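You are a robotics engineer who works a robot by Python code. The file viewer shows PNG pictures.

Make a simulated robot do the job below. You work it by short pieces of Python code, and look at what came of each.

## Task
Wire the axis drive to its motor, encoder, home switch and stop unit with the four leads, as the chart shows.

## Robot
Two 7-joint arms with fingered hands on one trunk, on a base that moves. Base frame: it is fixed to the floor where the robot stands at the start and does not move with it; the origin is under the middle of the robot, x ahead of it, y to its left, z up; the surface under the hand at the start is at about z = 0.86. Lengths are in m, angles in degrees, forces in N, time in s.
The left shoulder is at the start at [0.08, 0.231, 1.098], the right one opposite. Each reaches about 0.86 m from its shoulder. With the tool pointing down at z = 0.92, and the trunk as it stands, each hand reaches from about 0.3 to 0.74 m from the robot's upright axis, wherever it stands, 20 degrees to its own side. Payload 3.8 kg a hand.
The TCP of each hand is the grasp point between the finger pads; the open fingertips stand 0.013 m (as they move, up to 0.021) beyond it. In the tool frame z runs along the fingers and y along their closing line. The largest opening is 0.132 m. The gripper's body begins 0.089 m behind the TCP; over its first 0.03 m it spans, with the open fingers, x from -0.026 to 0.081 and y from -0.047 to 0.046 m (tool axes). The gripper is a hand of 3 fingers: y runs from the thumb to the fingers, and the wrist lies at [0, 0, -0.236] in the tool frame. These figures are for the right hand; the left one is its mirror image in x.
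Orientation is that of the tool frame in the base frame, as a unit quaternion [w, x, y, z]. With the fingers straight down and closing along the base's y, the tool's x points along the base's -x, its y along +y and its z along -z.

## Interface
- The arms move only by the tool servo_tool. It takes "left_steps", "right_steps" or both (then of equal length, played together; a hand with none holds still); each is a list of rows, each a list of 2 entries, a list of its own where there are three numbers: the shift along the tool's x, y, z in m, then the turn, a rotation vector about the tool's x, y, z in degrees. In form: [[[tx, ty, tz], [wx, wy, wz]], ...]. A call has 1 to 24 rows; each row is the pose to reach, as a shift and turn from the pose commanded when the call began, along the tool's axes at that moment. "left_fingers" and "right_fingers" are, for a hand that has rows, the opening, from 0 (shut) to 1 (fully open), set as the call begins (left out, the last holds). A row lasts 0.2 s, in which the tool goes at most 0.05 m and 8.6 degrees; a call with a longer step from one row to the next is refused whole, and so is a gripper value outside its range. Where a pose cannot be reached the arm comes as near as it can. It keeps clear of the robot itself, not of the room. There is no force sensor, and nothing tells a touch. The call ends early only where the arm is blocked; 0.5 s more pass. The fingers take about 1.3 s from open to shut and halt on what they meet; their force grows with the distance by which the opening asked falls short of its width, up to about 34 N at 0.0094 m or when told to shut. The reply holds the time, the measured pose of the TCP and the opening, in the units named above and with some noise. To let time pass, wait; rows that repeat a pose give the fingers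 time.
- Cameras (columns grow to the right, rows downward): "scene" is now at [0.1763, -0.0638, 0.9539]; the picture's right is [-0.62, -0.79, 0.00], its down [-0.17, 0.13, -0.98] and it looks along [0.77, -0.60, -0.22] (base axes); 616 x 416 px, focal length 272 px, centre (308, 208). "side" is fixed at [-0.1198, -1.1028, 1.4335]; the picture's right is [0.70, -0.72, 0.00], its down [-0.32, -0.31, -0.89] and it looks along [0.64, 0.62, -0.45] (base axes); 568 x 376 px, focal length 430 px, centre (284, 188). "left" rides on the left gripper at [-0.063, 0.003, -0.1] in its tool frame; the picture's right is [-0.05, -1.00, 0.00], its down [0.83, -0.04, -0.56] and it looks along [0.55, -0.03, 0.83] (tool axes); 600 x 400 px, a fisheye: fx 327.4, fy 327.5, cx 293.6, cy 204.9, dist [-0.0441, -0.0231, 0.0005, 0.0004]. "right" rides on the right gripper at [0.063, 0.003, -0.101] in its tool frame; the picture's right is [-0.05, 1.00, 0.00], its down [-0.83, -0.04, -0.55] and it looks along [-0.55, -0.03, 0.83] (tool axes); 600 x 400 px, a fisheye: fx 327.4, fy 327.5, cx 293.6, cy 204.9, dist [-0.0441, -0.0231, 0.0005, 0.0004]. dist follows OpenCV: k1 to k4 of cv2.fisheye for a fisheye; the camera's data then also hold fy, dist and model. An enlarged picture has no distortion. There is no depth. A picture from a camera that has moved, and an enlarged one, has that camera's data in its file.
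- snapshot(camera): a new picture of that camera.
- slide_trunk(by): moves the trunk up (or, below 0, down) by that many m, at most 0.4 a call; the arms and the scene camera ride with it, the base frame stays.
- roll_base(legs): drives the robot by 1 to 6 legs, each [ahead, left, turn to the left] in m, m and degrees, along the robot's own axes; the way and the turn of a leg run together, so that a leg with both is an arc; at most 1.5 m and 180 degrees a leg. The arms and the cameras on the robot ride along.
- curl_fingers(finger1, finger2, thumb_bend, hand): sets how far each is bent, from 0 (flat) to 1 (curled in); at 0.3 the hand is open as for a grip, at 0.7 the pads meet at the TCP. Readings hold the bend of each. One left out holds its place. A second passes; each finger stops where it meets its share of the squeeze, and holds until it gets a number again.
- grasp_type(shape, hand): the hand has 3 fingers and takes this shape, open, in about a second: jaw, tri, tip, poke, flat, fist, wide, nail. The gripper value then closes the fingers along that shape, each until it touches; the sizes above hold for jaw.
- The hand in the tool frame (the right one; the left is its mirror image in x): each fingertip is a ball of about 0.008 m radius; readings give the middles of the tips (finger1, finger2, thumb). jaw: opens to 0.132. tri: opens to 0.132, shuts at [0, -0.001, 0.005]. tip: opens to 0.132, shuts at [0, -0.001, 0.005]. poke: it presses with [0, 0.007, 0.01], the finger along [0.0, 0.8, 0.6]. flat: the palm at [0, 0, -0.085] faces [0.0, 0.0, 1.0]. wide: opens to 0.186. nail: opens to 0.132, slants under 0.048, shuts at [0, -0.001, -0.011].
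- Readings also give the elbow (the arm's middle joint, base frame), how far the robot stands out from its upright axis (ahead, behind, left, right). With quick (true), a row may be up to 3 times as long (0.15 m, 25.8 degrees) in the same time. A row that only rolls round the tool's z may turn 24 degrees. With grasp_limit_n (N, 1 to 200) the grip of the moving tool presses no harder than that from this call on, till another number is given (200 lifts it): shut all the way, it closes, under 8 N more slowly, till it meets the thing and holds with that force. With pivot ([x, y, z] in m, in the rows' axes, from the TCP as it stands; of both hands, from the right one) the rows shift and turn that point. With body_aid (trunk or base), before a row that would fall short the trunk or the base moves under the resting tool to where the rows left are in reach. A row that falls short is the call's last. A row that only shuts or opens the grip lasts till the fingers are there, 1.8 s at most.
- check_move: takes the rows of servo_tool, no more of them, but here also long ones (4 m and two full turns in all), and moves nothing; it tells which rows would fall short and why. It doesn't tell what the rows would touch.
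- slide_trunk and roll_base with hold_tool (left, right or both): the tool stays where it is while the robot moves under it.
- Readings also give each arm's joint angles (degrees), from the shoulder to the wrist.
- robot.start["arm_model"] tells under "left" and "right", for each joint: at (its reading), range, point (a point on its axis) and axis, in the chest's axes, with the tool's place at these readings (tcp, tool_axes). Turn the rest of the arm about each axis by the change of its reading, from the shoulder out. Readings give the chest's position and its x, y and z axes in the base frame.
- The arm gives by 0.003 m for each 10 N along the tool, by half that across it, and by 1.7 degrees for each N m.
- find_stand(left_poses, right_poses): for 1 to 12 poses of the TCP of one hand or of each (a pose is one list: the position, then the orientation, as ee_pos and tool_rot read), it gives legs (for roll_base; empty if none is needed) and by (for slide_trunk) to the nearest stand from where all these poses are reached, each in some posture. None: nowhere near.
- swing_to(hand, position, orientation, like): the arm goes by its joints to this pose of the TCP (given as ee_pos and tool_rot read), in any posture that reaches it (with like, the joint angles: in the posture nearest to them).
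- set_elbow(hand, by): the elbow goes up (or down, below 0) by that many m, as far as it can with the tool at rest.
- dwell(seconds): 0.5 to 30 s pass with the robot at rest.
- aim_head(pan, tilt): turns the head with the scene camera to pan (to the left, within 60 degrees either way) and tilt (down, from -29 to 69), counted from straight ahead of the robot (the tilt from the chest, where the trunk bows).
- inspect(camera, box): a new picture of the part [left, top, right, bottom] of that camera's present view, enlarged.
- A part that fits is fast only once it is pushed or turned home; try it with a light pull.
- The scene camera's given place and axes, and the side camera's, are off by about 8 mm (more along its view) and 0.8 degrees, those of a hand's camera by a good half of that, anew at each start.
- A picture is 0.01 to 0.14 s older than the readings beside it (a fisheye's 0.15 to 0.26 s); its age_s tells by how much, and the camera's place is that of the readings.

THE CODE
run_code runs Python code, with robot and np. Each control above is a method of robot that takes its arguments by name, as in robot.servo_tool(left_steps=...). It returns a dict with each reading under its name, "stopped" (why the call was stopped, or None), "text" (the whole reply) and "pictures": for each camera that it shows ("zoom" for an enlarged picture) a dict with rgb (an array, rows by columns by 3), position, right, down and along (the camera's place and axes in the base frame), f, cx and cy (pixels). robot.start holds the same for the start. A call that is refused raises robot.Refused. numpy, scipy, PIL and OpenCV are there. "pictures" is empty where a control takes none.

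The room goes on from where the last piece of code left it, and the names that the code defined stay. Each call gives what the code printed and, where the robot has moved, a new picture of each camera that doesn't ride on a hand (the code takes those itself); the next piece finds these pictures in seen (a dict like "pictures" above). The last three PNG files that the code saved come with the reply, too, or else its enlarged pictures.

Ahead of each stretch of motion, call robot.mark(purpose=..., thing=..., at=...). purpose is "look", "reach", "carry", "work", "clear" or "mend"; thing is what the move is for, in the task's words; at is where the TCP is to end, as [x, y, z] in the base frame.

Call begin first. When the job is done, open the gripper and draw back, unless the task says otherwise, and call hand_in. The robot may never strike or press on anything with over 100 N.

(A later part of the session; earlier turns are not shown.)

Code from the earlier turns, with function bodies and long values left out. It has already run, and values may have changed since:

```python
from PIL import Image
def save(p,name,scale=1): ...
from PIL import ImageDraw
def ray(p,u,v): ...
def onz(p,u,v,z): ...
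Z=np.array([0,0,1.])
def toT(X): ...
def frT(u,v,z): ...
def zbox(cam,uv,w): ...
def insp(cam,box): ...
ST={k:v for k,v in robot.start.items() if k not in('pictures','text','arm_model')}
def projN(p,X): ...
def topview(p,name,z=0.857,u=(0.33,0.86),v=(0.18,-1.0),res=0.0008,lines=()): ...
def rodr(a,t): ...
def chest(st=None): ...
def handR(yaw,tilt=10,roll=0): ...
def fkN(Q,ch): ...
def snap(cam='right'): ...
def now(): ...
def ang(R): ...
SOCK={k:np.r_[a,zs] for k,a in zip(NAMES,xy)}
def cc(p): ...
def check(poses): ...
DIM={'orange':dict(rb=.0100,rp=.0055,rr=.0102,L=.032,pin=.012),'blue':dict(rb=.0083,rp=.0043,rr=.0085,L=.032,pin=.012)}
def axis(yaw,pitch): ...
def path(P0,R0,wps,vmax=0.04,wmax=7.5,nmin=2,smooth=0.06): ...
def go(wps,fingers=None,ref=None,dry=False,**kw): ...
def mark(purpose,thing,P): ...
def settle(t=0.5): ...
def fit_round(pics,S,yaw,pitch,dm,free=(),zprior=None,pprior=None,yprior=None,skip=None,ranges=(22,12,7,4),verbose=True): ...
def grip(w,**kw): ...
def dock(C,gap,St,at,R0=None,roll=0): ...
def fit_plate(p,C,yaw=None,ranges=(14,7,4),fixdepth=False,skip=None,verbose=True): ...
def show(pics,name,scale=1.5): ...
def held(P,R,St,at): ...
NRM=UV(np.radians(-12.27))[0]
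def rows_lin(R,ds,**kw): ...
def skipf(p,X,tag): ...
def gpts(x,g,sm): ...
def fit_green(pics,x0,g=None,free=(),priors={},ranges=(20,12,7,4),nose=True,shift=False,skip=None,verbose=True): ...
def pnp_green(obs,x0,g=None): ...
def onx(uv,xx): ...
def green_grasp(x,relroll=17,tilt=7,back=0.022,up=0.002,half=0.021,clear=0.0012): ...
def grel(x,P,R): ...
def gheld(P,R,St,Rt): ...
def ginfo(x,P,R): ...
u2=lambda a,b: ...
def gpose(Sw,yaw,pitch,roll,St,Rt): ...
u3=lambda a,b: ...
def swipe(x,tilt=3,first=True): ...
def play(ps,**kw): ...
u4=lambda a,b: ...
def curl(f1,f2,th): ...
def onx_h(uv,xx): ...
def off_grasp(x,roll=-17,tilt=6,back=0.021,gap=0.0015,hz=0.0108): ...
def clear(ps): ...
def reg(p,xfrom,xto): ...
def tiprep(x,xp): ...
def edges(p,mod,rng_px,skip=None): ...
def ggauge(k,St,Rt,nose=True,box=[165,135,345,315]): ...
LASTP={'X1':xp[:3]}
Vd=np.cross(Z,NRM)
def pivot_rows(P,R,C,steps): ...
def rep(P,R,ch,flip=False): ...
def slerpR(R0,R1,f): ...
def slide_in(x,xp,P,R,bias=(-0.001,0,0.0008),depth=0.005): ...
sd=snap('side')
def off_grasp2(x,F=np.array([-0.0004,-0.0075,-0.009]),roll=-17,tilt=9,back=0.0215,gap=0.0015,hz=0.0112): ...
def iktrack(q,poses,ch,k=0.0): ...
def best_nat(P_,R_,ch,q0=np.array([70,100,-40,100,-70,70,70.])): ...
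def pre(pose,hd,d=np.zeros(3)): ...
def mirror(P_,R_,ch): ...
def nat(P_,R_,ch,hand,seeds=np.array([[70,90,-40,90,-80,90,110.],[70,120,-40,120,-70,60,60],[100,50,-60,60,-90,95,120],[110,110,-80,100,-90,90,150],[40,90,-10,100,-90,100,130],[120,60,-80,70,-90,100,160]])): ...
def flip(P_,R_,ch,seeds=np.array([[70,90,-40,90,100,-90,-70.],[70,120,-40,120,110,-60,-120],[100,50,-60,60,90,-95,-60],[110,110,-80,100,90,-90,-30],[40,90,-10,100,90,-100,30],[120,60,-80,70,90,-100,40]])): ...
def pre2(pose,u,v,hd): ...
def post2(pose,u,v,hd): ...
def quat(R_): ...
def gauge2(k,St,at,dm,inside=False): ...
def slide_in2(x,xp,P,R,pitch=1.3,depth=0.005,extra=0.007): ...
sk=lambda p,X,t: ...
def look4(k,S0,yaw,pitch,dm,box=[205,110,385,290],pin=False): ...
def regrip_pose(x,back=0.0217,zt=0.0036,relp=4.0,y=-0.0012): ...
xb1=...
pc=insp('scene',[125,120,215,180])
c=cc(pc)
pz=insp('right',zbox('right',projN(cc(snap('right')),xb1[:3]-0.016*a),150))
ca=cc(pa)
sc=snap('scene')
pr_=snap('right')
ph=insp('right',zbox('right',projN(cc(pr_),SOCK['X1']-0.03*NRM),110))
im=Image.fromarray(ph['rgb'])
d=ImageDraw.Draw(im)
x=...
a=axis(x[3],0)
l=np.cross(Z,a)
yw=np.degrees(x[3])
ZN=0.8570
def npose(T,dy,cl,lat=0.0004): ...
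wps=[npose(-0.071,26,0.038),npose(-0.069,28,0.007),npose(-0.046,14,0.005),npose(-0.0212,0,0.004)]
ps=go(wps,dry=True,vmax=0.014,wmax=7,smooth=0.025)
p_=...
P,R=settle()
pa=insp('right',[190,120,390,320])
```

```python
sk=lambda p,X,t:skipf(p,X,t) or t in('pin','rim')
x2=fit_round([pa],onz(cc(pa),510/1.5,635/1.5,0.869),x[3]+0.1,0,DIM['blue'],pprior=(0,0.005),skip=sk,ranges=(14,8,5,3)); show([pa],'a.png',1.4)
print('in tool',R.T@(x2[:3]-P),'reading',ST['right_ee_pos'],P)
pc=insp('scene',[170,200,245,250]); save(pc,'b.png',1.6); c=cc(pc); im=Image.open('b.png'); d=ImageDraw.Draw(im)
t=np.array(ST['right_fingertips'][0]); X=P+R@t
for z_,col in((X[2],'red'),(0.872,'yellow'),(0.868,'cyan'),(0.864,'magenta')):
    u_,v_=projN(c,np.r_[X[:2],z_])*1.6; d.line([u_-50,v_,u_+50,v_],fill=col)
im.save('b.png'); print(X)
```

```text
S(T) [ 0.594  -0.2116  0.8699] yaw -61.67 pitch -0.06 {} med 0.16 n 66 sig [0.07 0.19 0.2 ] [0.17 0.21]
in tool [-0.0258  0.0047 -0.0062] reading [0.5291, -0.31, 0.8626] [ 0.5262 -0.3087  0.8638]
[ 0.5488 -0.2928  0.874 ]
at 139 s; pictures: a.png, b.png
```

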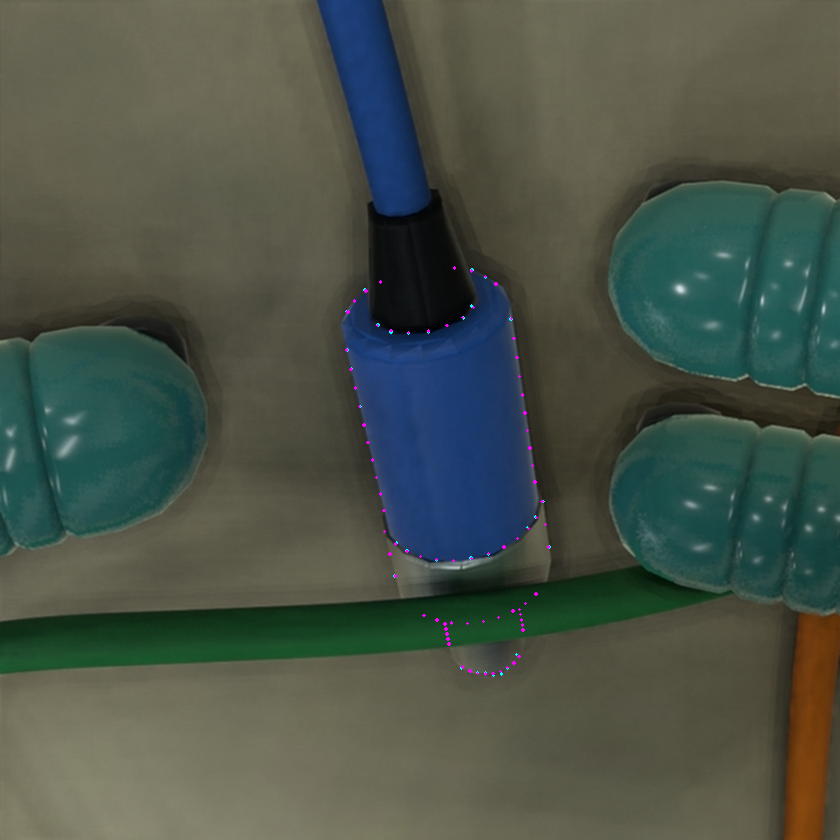

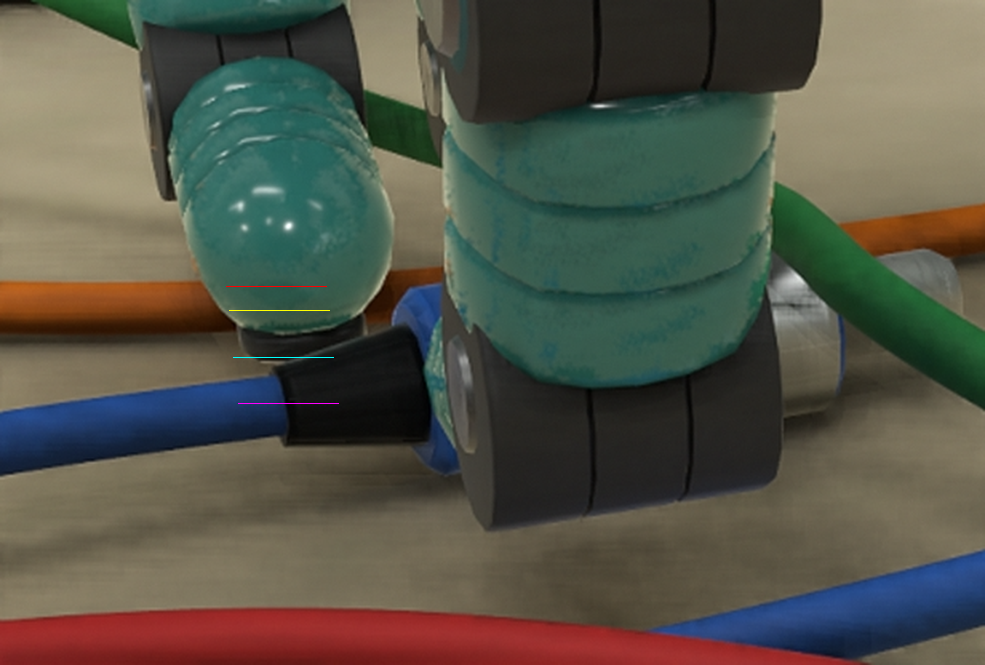

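```python
x=x2.copy(); a=axis(x[3],0); l=np.cross(Z,a)
Rg=handR(np.degrees(x[3]),0,0); Pg=x[:3]-0.0213*a+0.0004*l; Pg[2]=P[2]-0.0066
mark('reach','blue plug for HOME',Pg)
play([((P+Pg)/2+0.0015*Z,slerpR(R,Rg,0.55)),(Pg,Rg)])
P,R=grip(0); P,R=settle()
pa=insp('right',[205,135,385,315])
x2=fit_round([pa],x[:3],x[3],0,DIM['blue'],pprior=(0,0.03),skip=sk,ranges=(25,14,8,5,3)); show([pa],'a.png',1.4)
St,at=R.T@(x2[:3]-P),R.T@axis(x2[3],x2[4]); print(St,at)
save(insp('scene',[170,200,245,250]),'b.png',1.6)
```

```text
t 140.1 tcp(T) [ 0.5848 -0.1927  0.8579] yaw/tilt/roll [-61.68   0.37  -0.08] w 0.0343 q [119.4, 49.4, -84.5, 101.0, 97.9, -82.0, 62.7] elbow [ 0.5627 -0.4872  1.1346]
  off [ 0.59 -0.05  0.75]
t 141.4 tcp(T) [ 0.585  -0.1923  0.8578] yaw/tilt/roll [-61.67   0.36  -0.05] w 0.012 q [119.8, 49.4, -85.1, 101.0, 98.1, -81.5, 62.7] elbow [ 0.5615 -0.4853  1.132 ]
  tips [[0.0119, 0.0119, -0.0107], [-0.0124, 0.0145, -0.01], [0.0001, -0.0169, -0.0105]] [0.73, 0.72, 0.56]
t 141.9 tcp(T) [ 0.5862 -0.1938  0.8567] yaw/tilt/roll [-61.55   0.36  -0.04] w 0.0094 q [119.7, 49.4, -85.2, 101.0, 98.2, -81.5, 62.8] elbow [ 0.5615 -0.4853  1.132 ]
  tips [[0.0116, 0.0109, -0.0113], [-0.0119, 0.011, -0.011], [-0.0003, -0.0135, -0.013]] [0.73, 0.73, 0.56]
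S(T) [ 0.5936 -0.2141  0.8683] yaw -62.65 pitch -0.06 {} med 0.33 n 53 sig [0.07 0.23 0.22] [0.17 0.27]
[-0.0215 -0.0032 -0.0115] [-0.9998 -0.0192  0.0073]
at 142 s; pictures: scene, side, a.png, b.png
```

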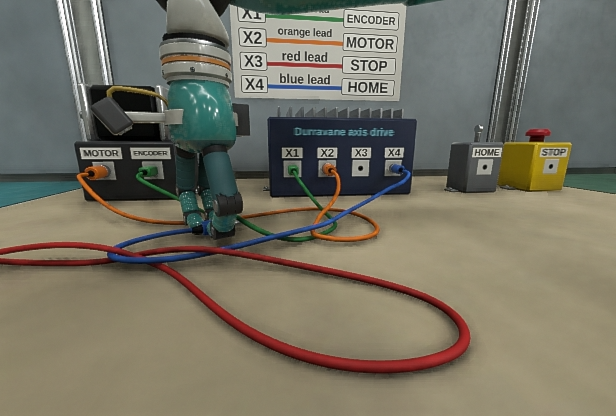

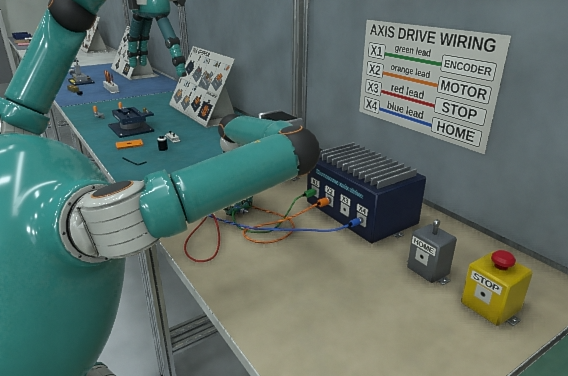

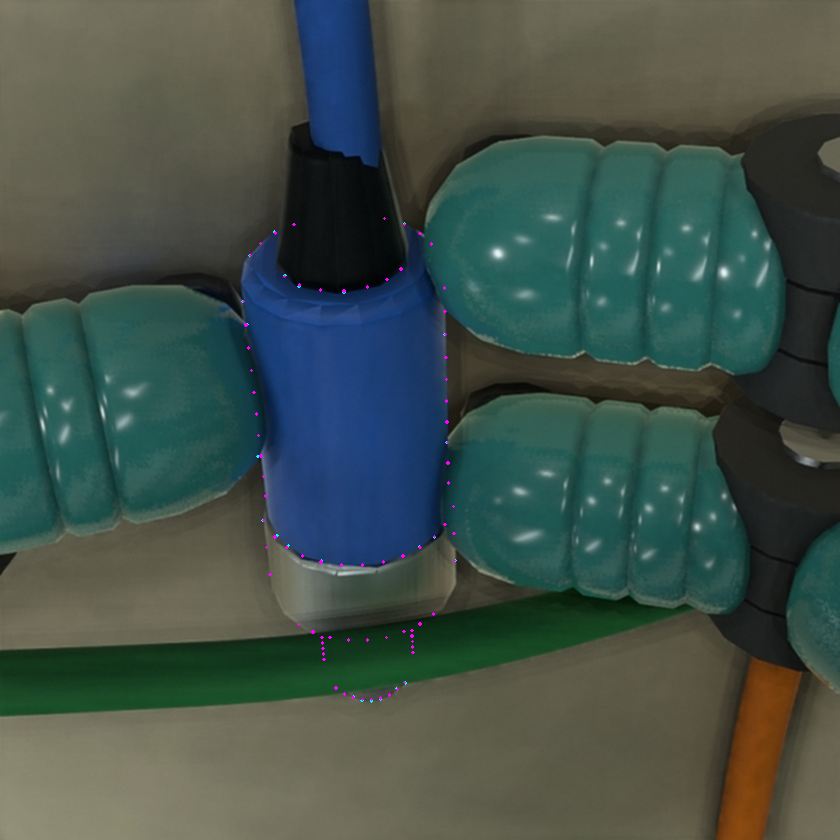

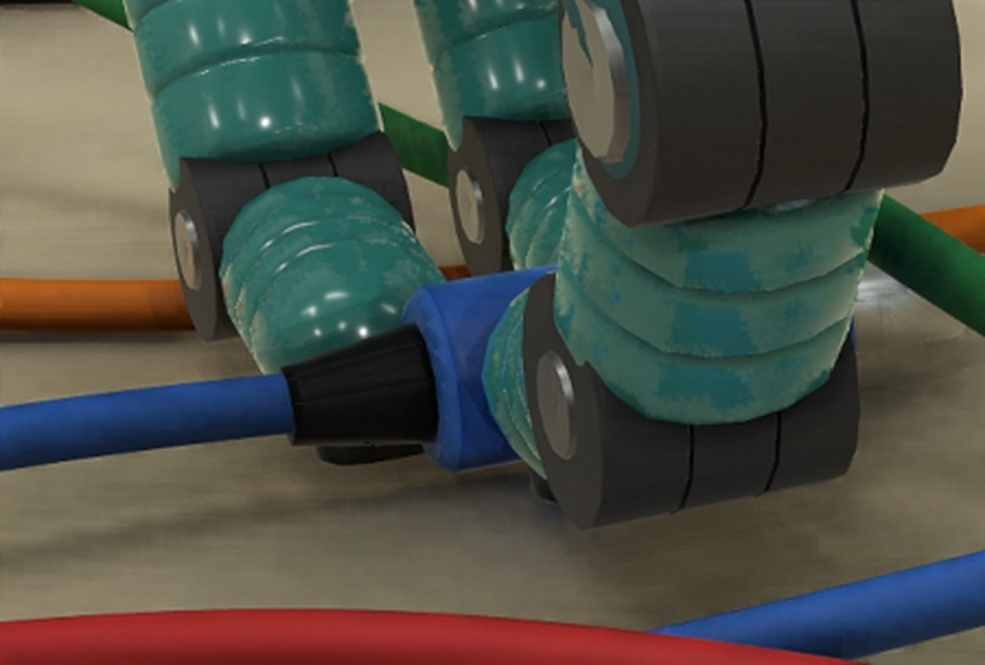

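```python
P,R=now(); a=axis(x2[3],0)
Pd,Rd=dock(SOCK['HOME']+np.array([0,0,-0.001]),0.012+0.009,St,at,R0=handR(0,0,0))
P1=P-0.052*a+0.012*Z
ps=[(P-0.008*a+0.003*Z,R),(P-0.024*a+0.004*Z,R),(P-0.042*a+0.007*Z,R),(P-0.054*a+0.018*Z,R),(P-0.058*a+0.04*Z,R)]
wps=[(P-0.05*a+0.085*Z,R),(frT(0.54,-0.28,0.965),slerpR(R,Rd,0.05)),(frT(0.58,-0.48,0.965),slerpR(R,Rd,0.35)),(frT(0.66,-0.635,0.945),slerpR(R,Rd,0.9)),(Pd-0.012*NRM+0.010*Z,Rd),(Pd,Rd)]
ps2=path(ps[-1][0],R,wps,vmax=0.033,wmax=7,smooth=0.035)
print(len(ps),len(ps2)); check([ps[2],ps[4]]+wps)
mark('carry','blue plug to HOME',Pd)
P,R=play(ps+ps2[:2])
pa=insp('right',[170,110,410,350]); save(pa,'a.png',1.4); save(insp('scene',[60,150,300,310]),'b.png',1.7)
```

```text
5 21
every row is in reach
right fingertips at the last pose, as now bent (base frame): [[0.56, -0.772, 0.91], [0.583, -0.777, 0.91], [0.566, -0.799, 0.912]]
t 144.0 tcp(T) [ 0.5594 -0.1586  0.9372] yaw/tilt/roll [-61.66   0.33  -0.14] w 0.0078 q [127.6, 45.5, -80.6, 98.0, 105.6, -88.4, 66.0] elbow [ 0.5525 -0.4559  1.1754]
  off [-1.25  1.39 -0.23]
at 145 s; pictures: scene, side, a.png, b.png
```

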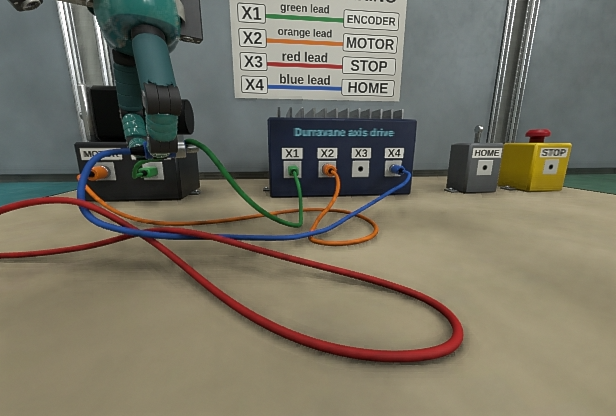

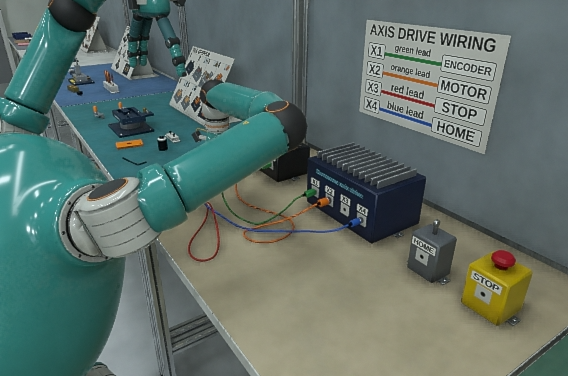

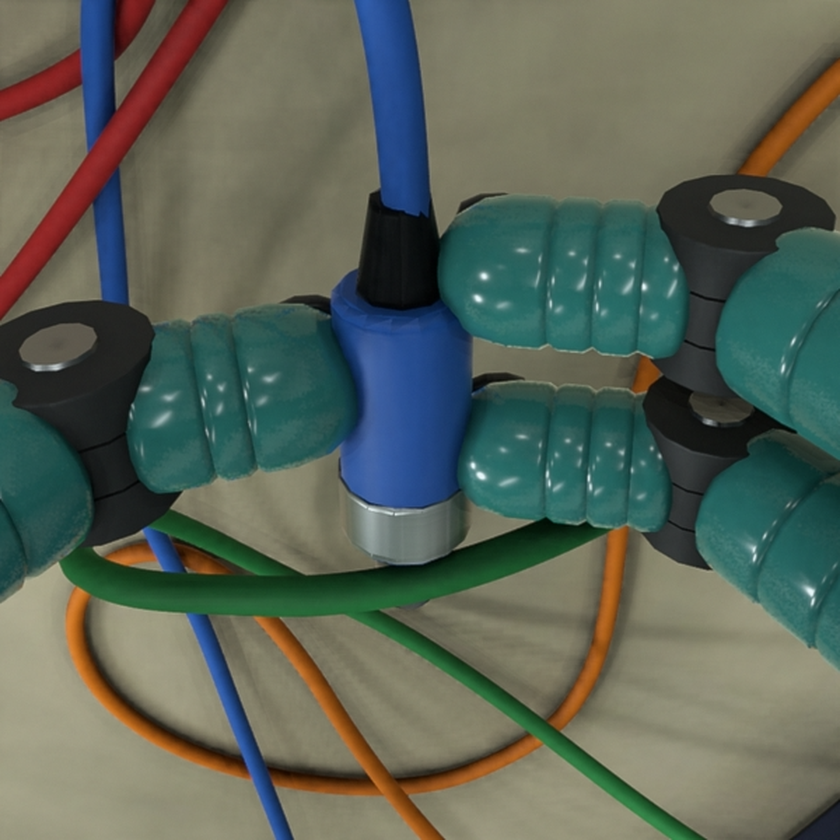

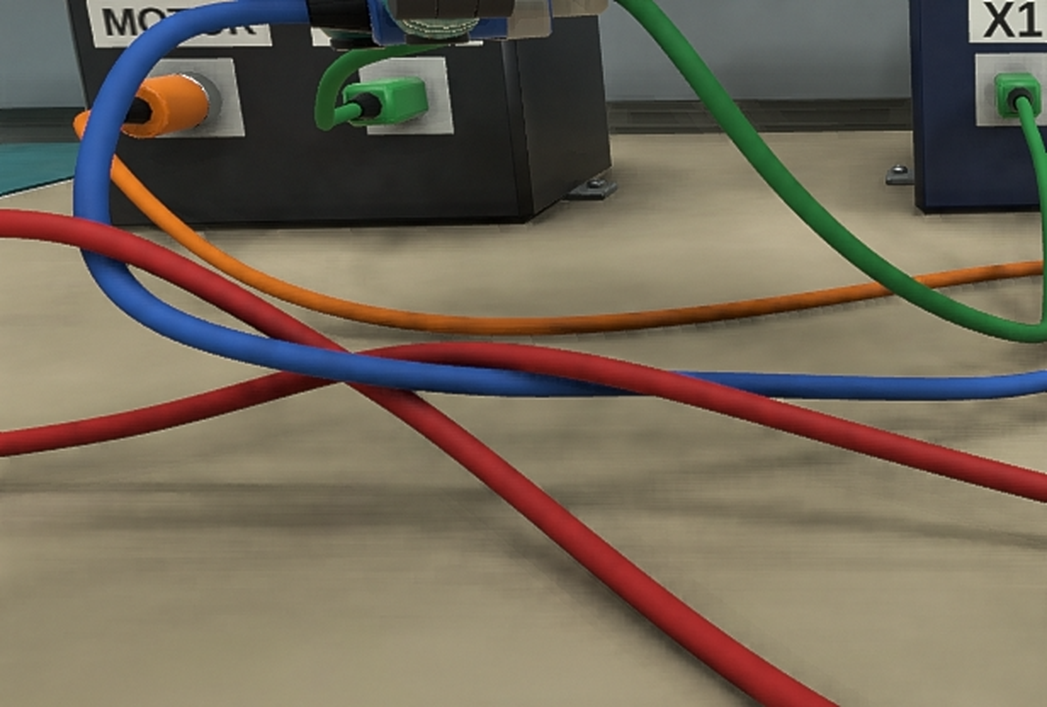

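```python
P,R=now(); Sx=P+R@St; l=np.cross(Z,a)
def tipped(deg,back,up):
    Q=rodr(l,np.radians(deg)); return Sx+Q@(P-Sx)-back*a+up*Z,Q@R
wps=[tipped(36,0.028,0.0)]
print(toT(wps[0][1]@at))
ps=go(wps,dry=True,wmax=8)
mark('mend','green cord on the blue plug',wps[0][0])
go(wps,wmax=8)
save(insp('scene',[40,110,300,290]),'b.png',1.7)
```

```text
[ 0.3695 -0.7189 -0.5888]
6 every row is in reach
right fingertips at the last pose, as now bent (base frame): [[0.515, -0.239, 0.968], [0.521, -0.258, 0.955], [0.494, -0.256, 0.963]]
t 146.7 tcp(T) [ 0.5468 -0.1321  0.952 ] yaw/tilt/roll [-61.83 -35.8    0.36] w 0.0071 q [110.2, 58.2, -66.6, 103.5, 116.3, -65.9, 53.3] elbow [ 0.5547 -0.546   1.1121]
  off target (mm, T) [ 1.77 -0.89 -0.11] deg [ 0.11  0.16 -0.04] tips [[0.012, 0.0112, -0.0095], [-0.0122, 0.0104, -0.0113], [-0.0003, -0.0135, -0.013]]
at 147 s; pictures: scene, side, b.png
```

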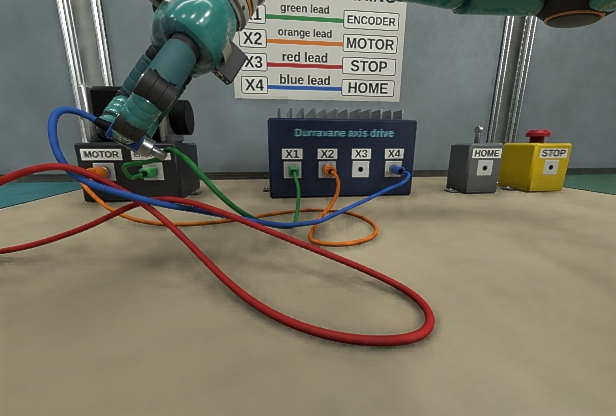

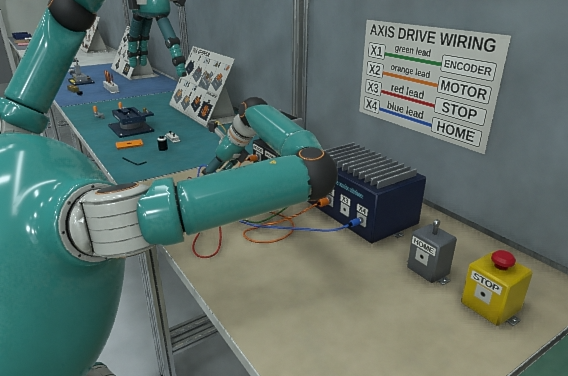

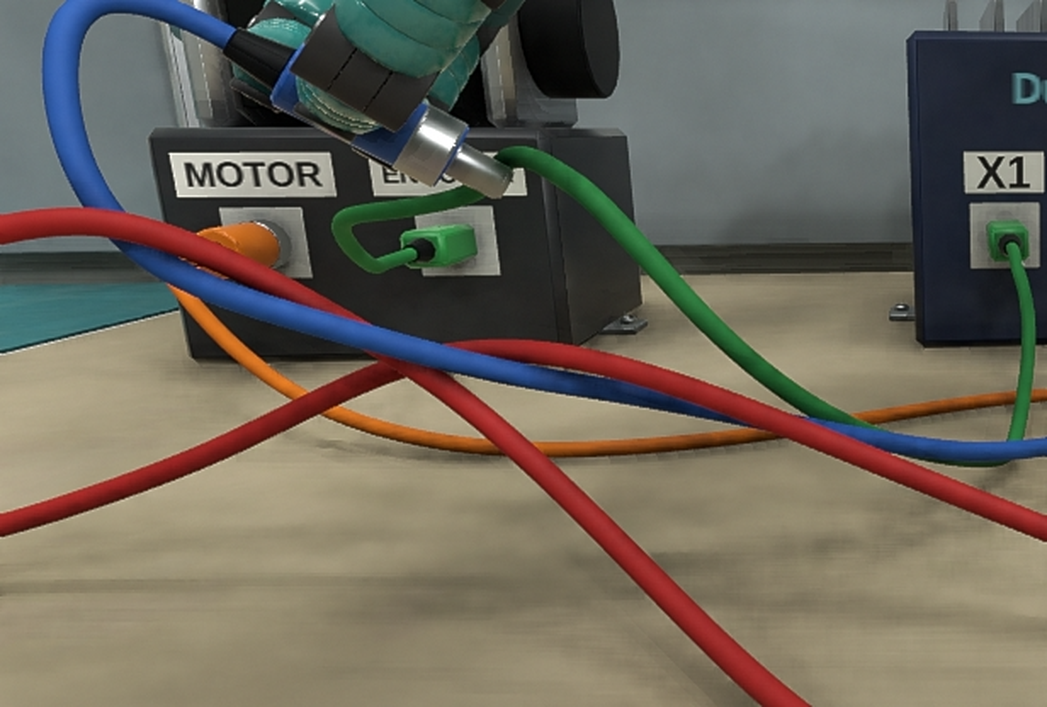

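```python
P,R=now(); Sx=P+R@St; Q=rodr(l,np.radians(12))
wps=[(Sx+Q@(P-Sx)-0.022*NRM-0.006*Vd+0.02*Z,Q@R)]
go(wps,wmax=7,vmax=0.015)
save(insp('scene',[20,90,300,280]),'b.png',1.7)
```

```text
t 148.2 tcp(T) [ 0.5243 -0.1395  0.9768] yaw/tilt/roll [-61.76 -47.51   0.6 ] w 0.0068 q [103.1, 63.4, -59.9, 109.2, 122.8, -59.2, 49.3] elbow [ 0.5445 -0.5838  1.0907]
  off target (mm, T) [-0.94 -0.32 -0.17] deg [-0.27 -0.15  0.16] tips [[0.012, 0.0112, -0.0095], [-0.0122, 0.0104, -0.0113], [-0.0003, -0.0135, -0.013]]
at 148 s; pictures: scene, side, b.png
```

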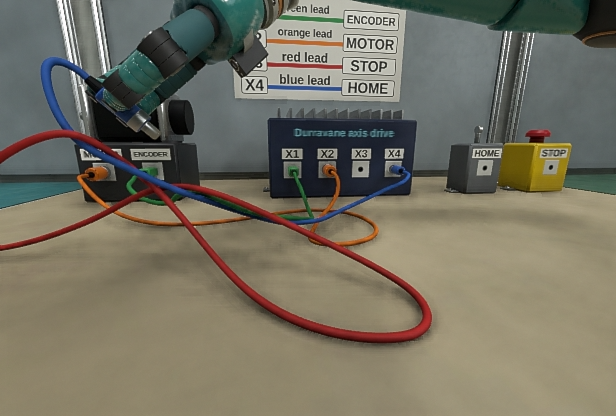

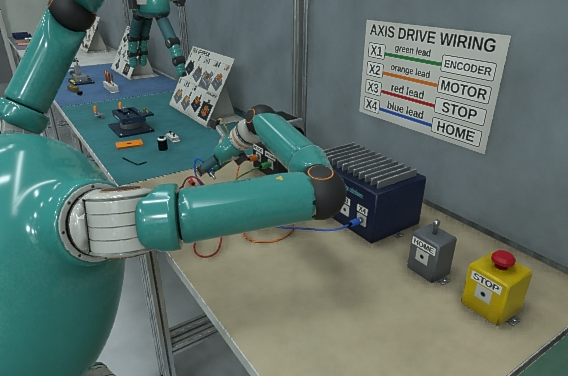

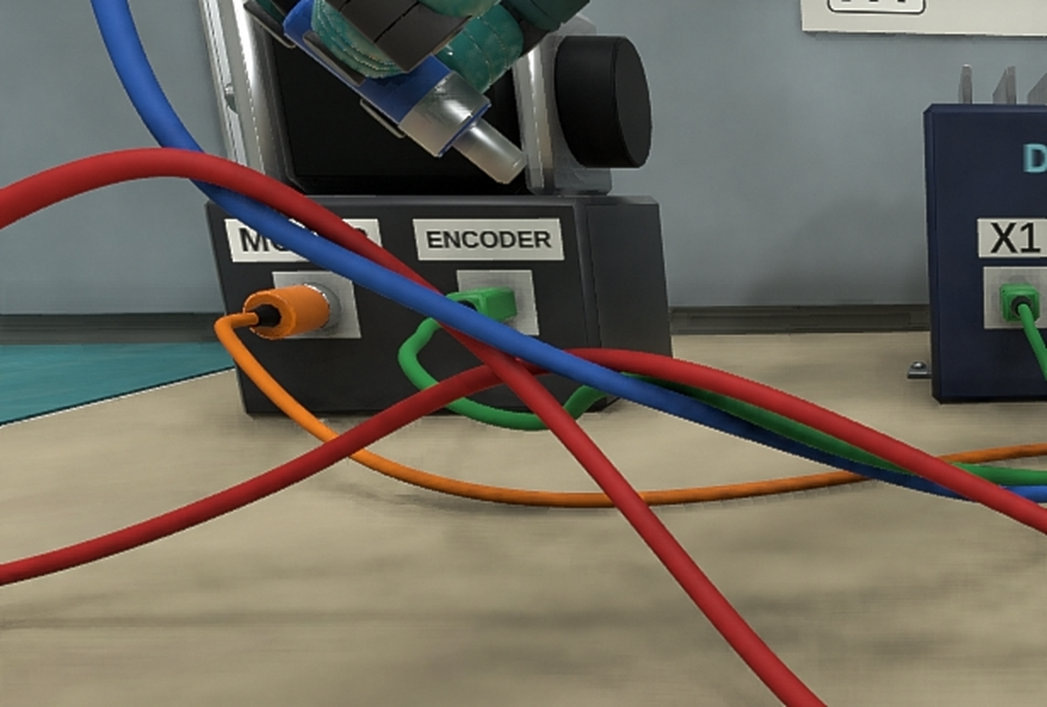

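```python
P,R=now(); pa=insp('right',[205,135,385,315]); x0=held(P,R,St,at)
x2=fit_round([pa],x0[:3],x0[3],x0[4],DIM['blue'],pprior=(x0[4],0.04),skip=skipf,ranges=(20,12,7,4)); St,at=R.T@(x2[:3]-P),R.T@axis(x2[3],x2[4]); print(St,at)
Pd,Rd=dock(SOCK['HOME']+np.array([0,0,-0.001]),0.012+0.009,St,at,R0=handR(0,0,0)); print(ang(Rd))
wps=[(frT(0.535,-0.27,0.985),handR(-58,-22,0)),(frT(0.585,-0.48,0.965),handR(-40,-4,0)),(frT(0.665,-0.635,0.94),slerpR(handR(-40,0,0),Rd,0.85)),(Pd-0.012*NRM+0.010*Z,Rd),(Pd,Rd)]
ps=go(wps,dry=True,vmax=0.031,wmax=7,smooth=0.035)
mark('carry','blue plug to HOME',Pd)
go(wps,vmax=0.031,wmax=7,smooth=0.035); P,R=settle()
x0=held(P,R,St,at); P,R,xb,xp,St,at=look4('HOME',x0[:3],x0[3],x0[4],DIM['blue'],box=[205,150,385,330],pin=True)
sc=snap('scene'); topview(cc(sc),'c.png',z=0.867,u=(0.33,0.80),v=(0.1,-0.80))
```

```text
S(T) [ 0.5338 -0.1631  0.9696] yaw -66.51 pitch -44.39 {} med 0.52 n 64 sig [0.04 0.04 0.33] [0.17 0.27]
[-0.0223 -0.0029 -0.0137] [-0.9964 -0.0665 -0.0531]
[ 3.8452 -3.0452  0.1006]
21 every row is in reach
right fingertips at the last pose, as now bent (base frame): [[0.561, -0.774, 0.908], [0.585, -0.778, 0.907], [0.569, -0.801, 0.91]]
t 152.9 tcp(T) [ 0.7251 -0.6466  0.8963] yaw/tilt/roll [ 3.83 -3.04  0.12] w 0.0069 q [96.4, 94.3, -70.0, 75.0, 102.0, -91.7, -74.8] elbow [ 0.4471 -0.7157  1.1316]
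  off target (mm, T) [ 1.06  1.43 -3.08] deg [ 0.02 -0.01 -0.02] tips [[0.012, 0.0112, -0.0095], [-0.0122, 0.0097, -0.0114], [-0.0003, -0.0135, -0.013]]
t 153.4 tcp(T) [ 0.7249 -0.6467  0.8965] yaw/tilt/roll [ 3.77 -2.93  0.09] w 0.0069 q [96.4, 94.4, -69.9, 75.2, 102.0, -91.6, -74.6] elbow [ 0.4462 -0.7188  1.1342]
  tips [[0.012, 0.0112, -0.0095], [-0.0122, 0.0097, -0.0114], [-0.0003, -0.0135, -0.013]] [0.73, 0.74, 0.89]
 plate right [ 0.7699 -0.6517  0.915 ] vs map (mm) [ 0.02 -0.05  0.02] yaw -12.33 med 0.09 n 21
S(T) [ 0.7482 -0.6485  0.9088] yaw -1.14 pitch -0.37 {} med 0.28 n 64 sig [0.24 0.07 0.25] [0.11 0.29]
 hand camera: shoulder [-21.67   3.24  -6.18]
S(T) [ 0.7476 -0.6485  0.9094] yaw -1.25 pitch -1.03 {} med 0.61 n 84 sig [0.06 0.03 0.07] [0.12 0.15]
 both: shoulder [-22.27   3.26  -5.57] tip [-10.27   3.    -5.78]
 in tool [-0.0218 -0.0032 -0.014 ] [-0.9956 -0.0875 -0.0331] axis z at x=0: -0.0133
at 153 s; pictures: scene, side, a.png, b.png, c.png
```

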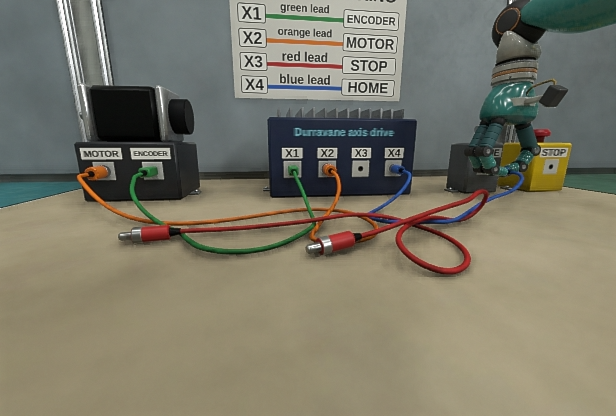

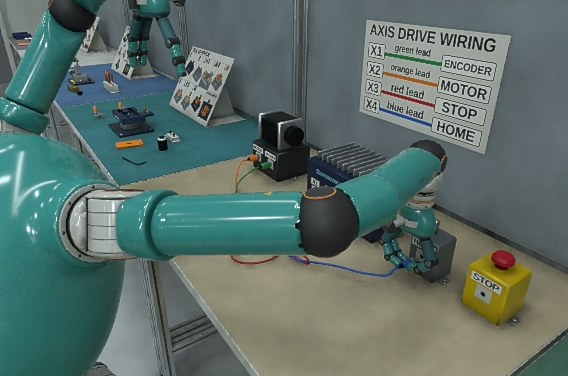

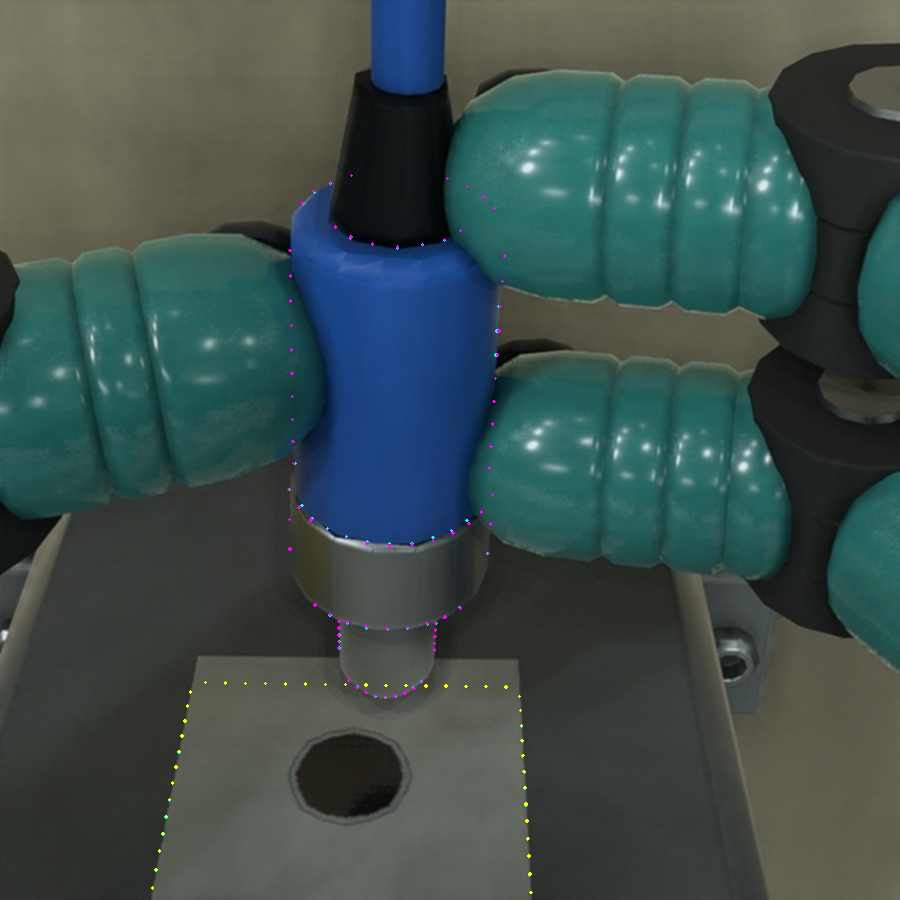

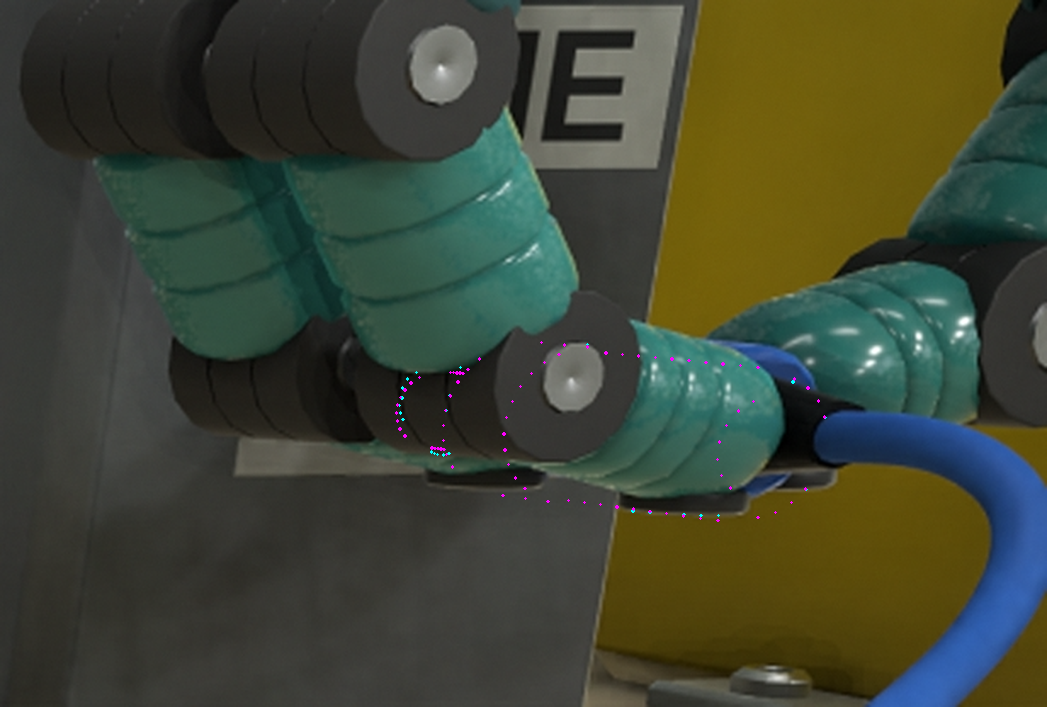

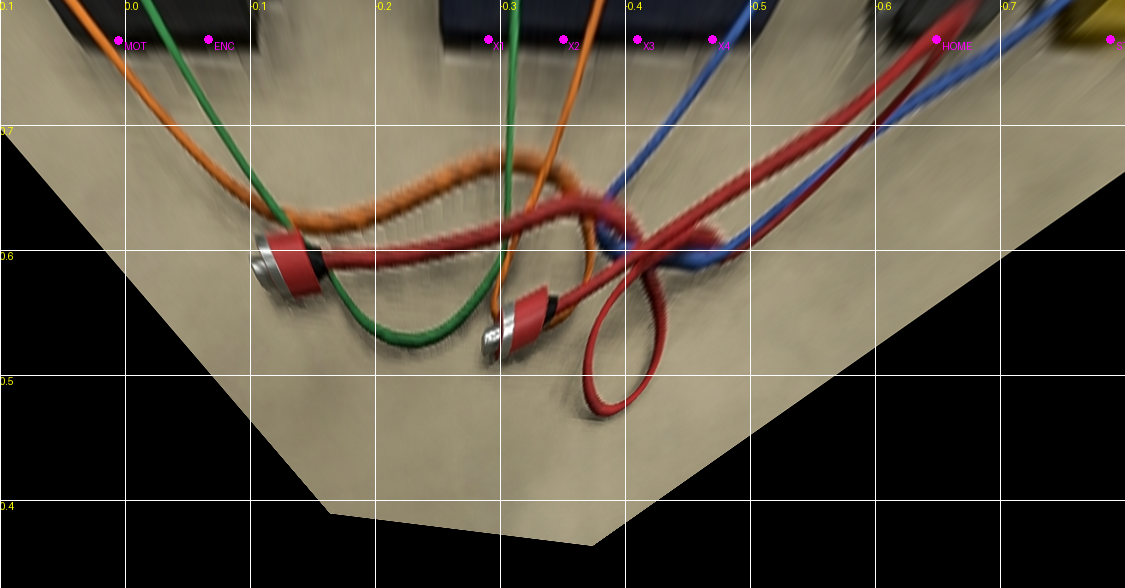

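```python
def look5(k,x0,dm,pin=True,box=[195,165,395,365],low=True,rg=(14,8,5,4)):
    P,R=now(); pa=insp('right',box); C=LASTP.get(k,SOCK[k]); skp=skipf if low else (lambda p,X,t:skipf(p,X,t) or X[2]<C[2]-0.008)
    xp=fit_plate(pa,C,ranges=(30,16),fixdepth=True,skip=skp,verbose=False); xp=fit_plate(pa,xp[:3],ranges=(12,7,4),skip=skp); LASTP[k]=xp[:3]
    sk=lambda p,X,t:skipf(p,X,t) or (not pin and t in('pin','tip'))
    x=fit_round([pa],x0[:3],x0[3],x0[4],dm,skip=sk,ranges=rg,pprior=(x0[4],0.05)); print(' shoulder',np.round(toT(x[:3]-xp[:3])*1000,2),'tip',np.round(toT(x[:3]+0.012*axis(x[3],x[4])-xp[:3])*1000,2))
    show([pa],'a.png',1.6); St,at=R.T@(x[:3]-P),R.T@axis(x[3],x[4]); print(' in tool',St,at)
    return P,R,x,xp,St,at
LASTP['HOME']=SOCK['HOME']+0.001*NRM-0.001*Vd-0.001*Z
P,R,x,xp,St,at=look5('HOME',held(P,R,St,at),DIM['blue'])
save(insp('side',[375,235,450,285]),'b.png',1.6)
```

```text
plate right [ 0.7699 -0.6517  0.9114] vs map (mm) [ 0.5  -0.03 -0.4 ] yaw -12.32 med 0.12 n 59
S(T) [ 0.7482 -0.6485  0.9087] yaw -1.12 pitch -0.31 {} med 0.29 n 66 sig [0.26 0.08 0.27] [0.12 0.32]
 shoulder [-21.7    3.22  -2.67] tip [-9.71  2.99 -2.74]
 in tool [-0.0225 -0.0033 -0.0134] [-0.9953 -0.0852 -0.0456]
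at 153 s; pictures: a.png, b.png
```

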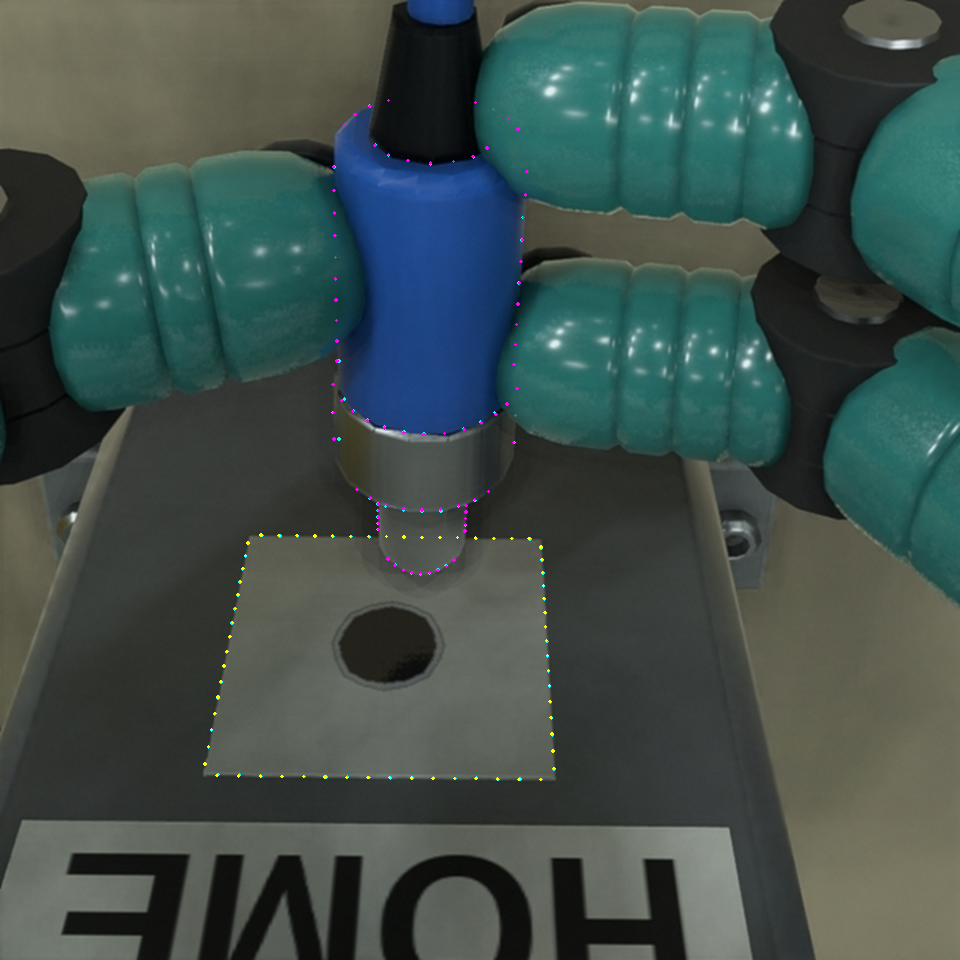

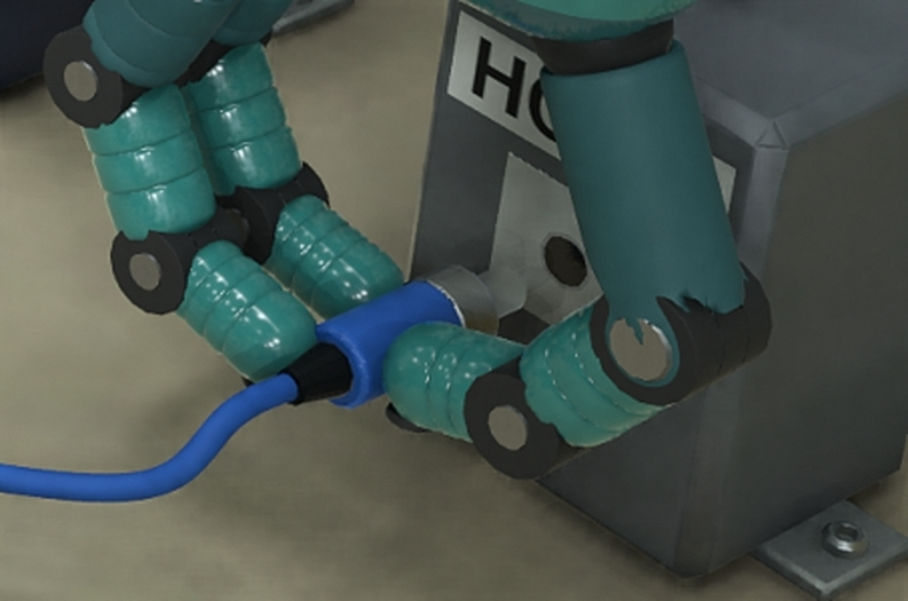

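```python
o1_,d1=ray(cc(sc),479,131); o2_,d2=ray(cc(sd),435.5,223.5); t=np.linalg.lstsq(np.c_[d1,-d2],o2_-o1_,rcond=None)[0]; LEV=(o1_+t[0]*d1+o2_+t[1]*d2)/2; print('lever',toT(LEV))
o1_,d1=ray(cc(sc),538,132); o2_,d2=ray(cc(sd),503,258); t=np.linalg.lstsq(np.c_[d1,-d2],o2_-o1_,rcond=None)[0]; BTN=(o1_+t[0]*d1+o2_+t[1]*d2)/2; print('button',toT(BTN))
Pf,Rf=dock(xp[:3],0,St,R.T@axis(x[3],x[4]-np.radians(1.3)),R0=R)
dmin=min(np.linalg.norm(Pf+Rf@np.array([0,y_,-0.11])-LEV)-0.028-0.008 for y_ in(-0.02,0,0.02)); print('palm to lever',dmin)
assert dmin>0.008
mark('work','blue plug into HOME',Pf)
lag=slide_in2(x,xp,P,R)
P,R=now(); x0=held(P,R,St,at); P,R,x,xp,St,at=look5('HOME',x0,DIM['blue'],pin=False,low=False,rg=(25,14,8,5,4))
save(insp('side',[375,235,450,285]),'b.png',1.6)
```

```text
lever [ 0.7961 -0.6484  0.9808]
button [ 0.8068 -0.788   0.9781]
palm to lever 0.018262664791893927
t 154.6 tcp(T) [ 0.737  -0.6498  0.8991] yaw/tilt/roll [ 5.15 -1.62  0.15] w 0.0068 q [96.7, 92.9, -69.4, 71.8, 100.9, -91.4, -77.8] elbow [ 0.4505 -0.7106  1.1271]
  off [-2.96  0.58  0.75]
gaps [0.016 0.013 0.01  0.007] lag 0.0030
 plate right [ 0.7687 -0.6508  0.9117] vs map (mm) [-0.68  0.    0.58] yaw -12.26 med 0.11 n 42
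S(T) [ 0.7598 -0.651   0.9117] yaw 0.51 pitch 0.56 {} med 0.21 n 47 sig [0.27 0.11 0.24] [0.25 0.48]
 shoulder [-8.84 -0.14  0.03] tip [ 3.16 -0.03  0.15]
 in tool [-0.0223 -0.0031 -0.0132] [-0.996  -0.081  -0.0381]
at 155 s; pictures: scene, side, a.png, b.png
```

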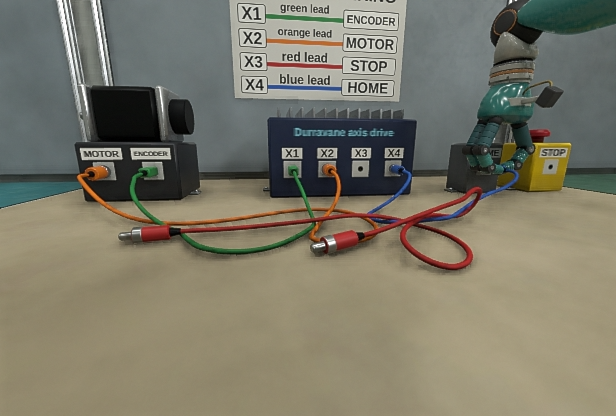

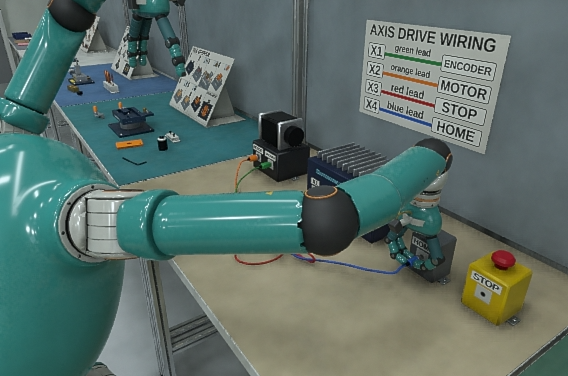

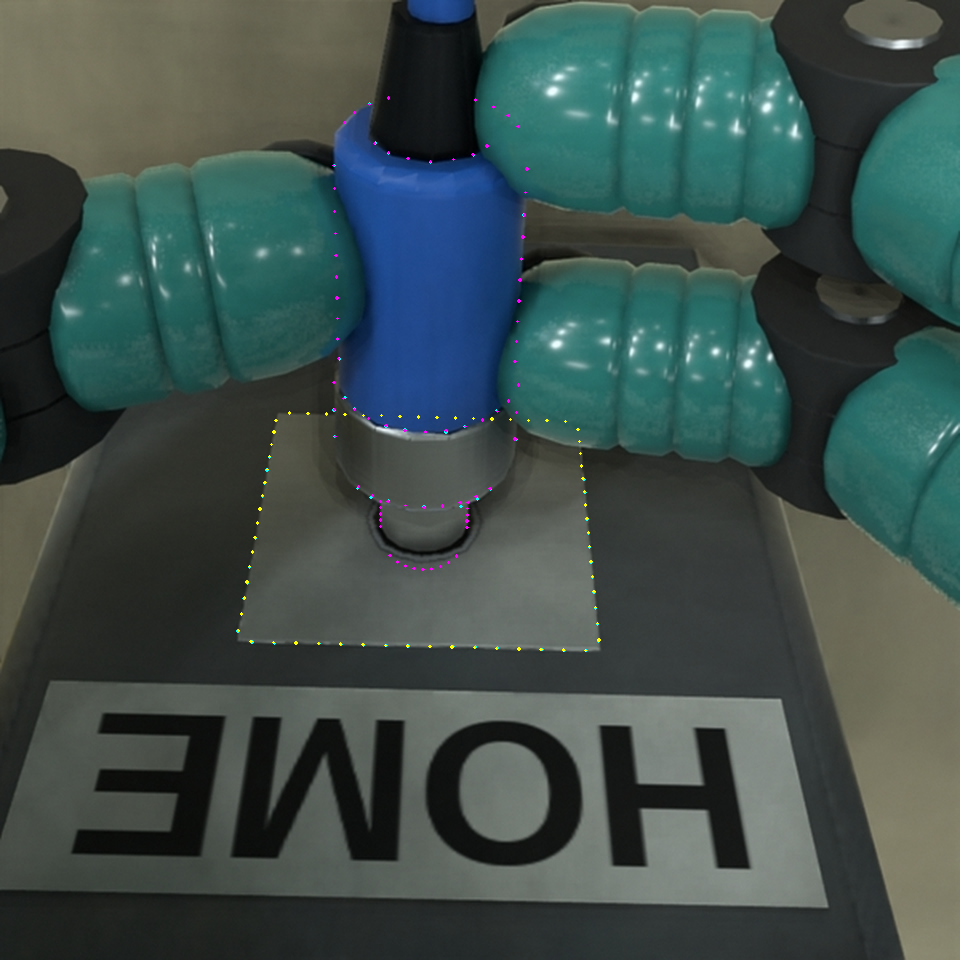

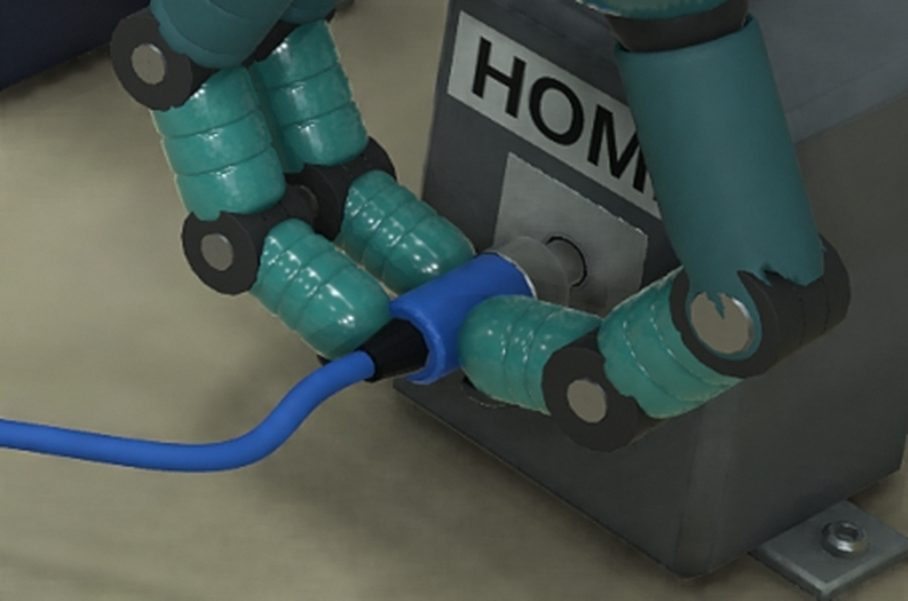

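```python
P0=P.copy(); rows_lin(R,[0.0045*NRM,0.009*NRM,0.012*NRM,0.0142*NRM,0.0142*NRM])
P,R=now(); x0=x.copy(); x0[:3]=xp[:3]-0.001*NRM; P,R,x,xp,St,at=look5('HOME',x0,DIM['blue'],pin=False,low=False,rg=(30,18,10,6,4))
save(insp('side',[375,235,450,285]),'b.png',1.6)
```

```text
t 155.7 tcp(T) [ 0.7464 -0.6501  0.8998] yaw/tilt/roll [ 5.19 -1.9   0.18] w 0.0069 q [97.3, 90.5, -69.3, 67.8, 100.0, -92.5, -79.5] elbow [ 0.4617 -0.7039  1.1225]
  asked (mm,T) [14.2   0.01  0.  ] went [ 9.38 -0.26  0.7 ] tips [[0.012, 0.0112, -0.0095], [-0.0126, 0.0108, -0.0113], [0.0001, -0.0122, -0.0123]]
 plate right [ 0.7694 -0.6509  0.9122] vs map (mm) [ 0.02 -0.   -0.02] yaw -12.22 med 0.17 n 36
S(T) [ 0.7691 -0.6509  0.9125] yaw 0.40 pitch 0.40 {} med 0.25 n 47 sig [0.3  0.1  0.26] [0.23 0.49]
 shoulder [-0.27 -0.04  0.25] tip [11.73  0.04  0.33]
 in tool [-0.0221 -0.0028 -0.0134] [-0.9957 -0.0834 -0.0403]
at 156 s; pictures: scene, side, a.png, b.png
```

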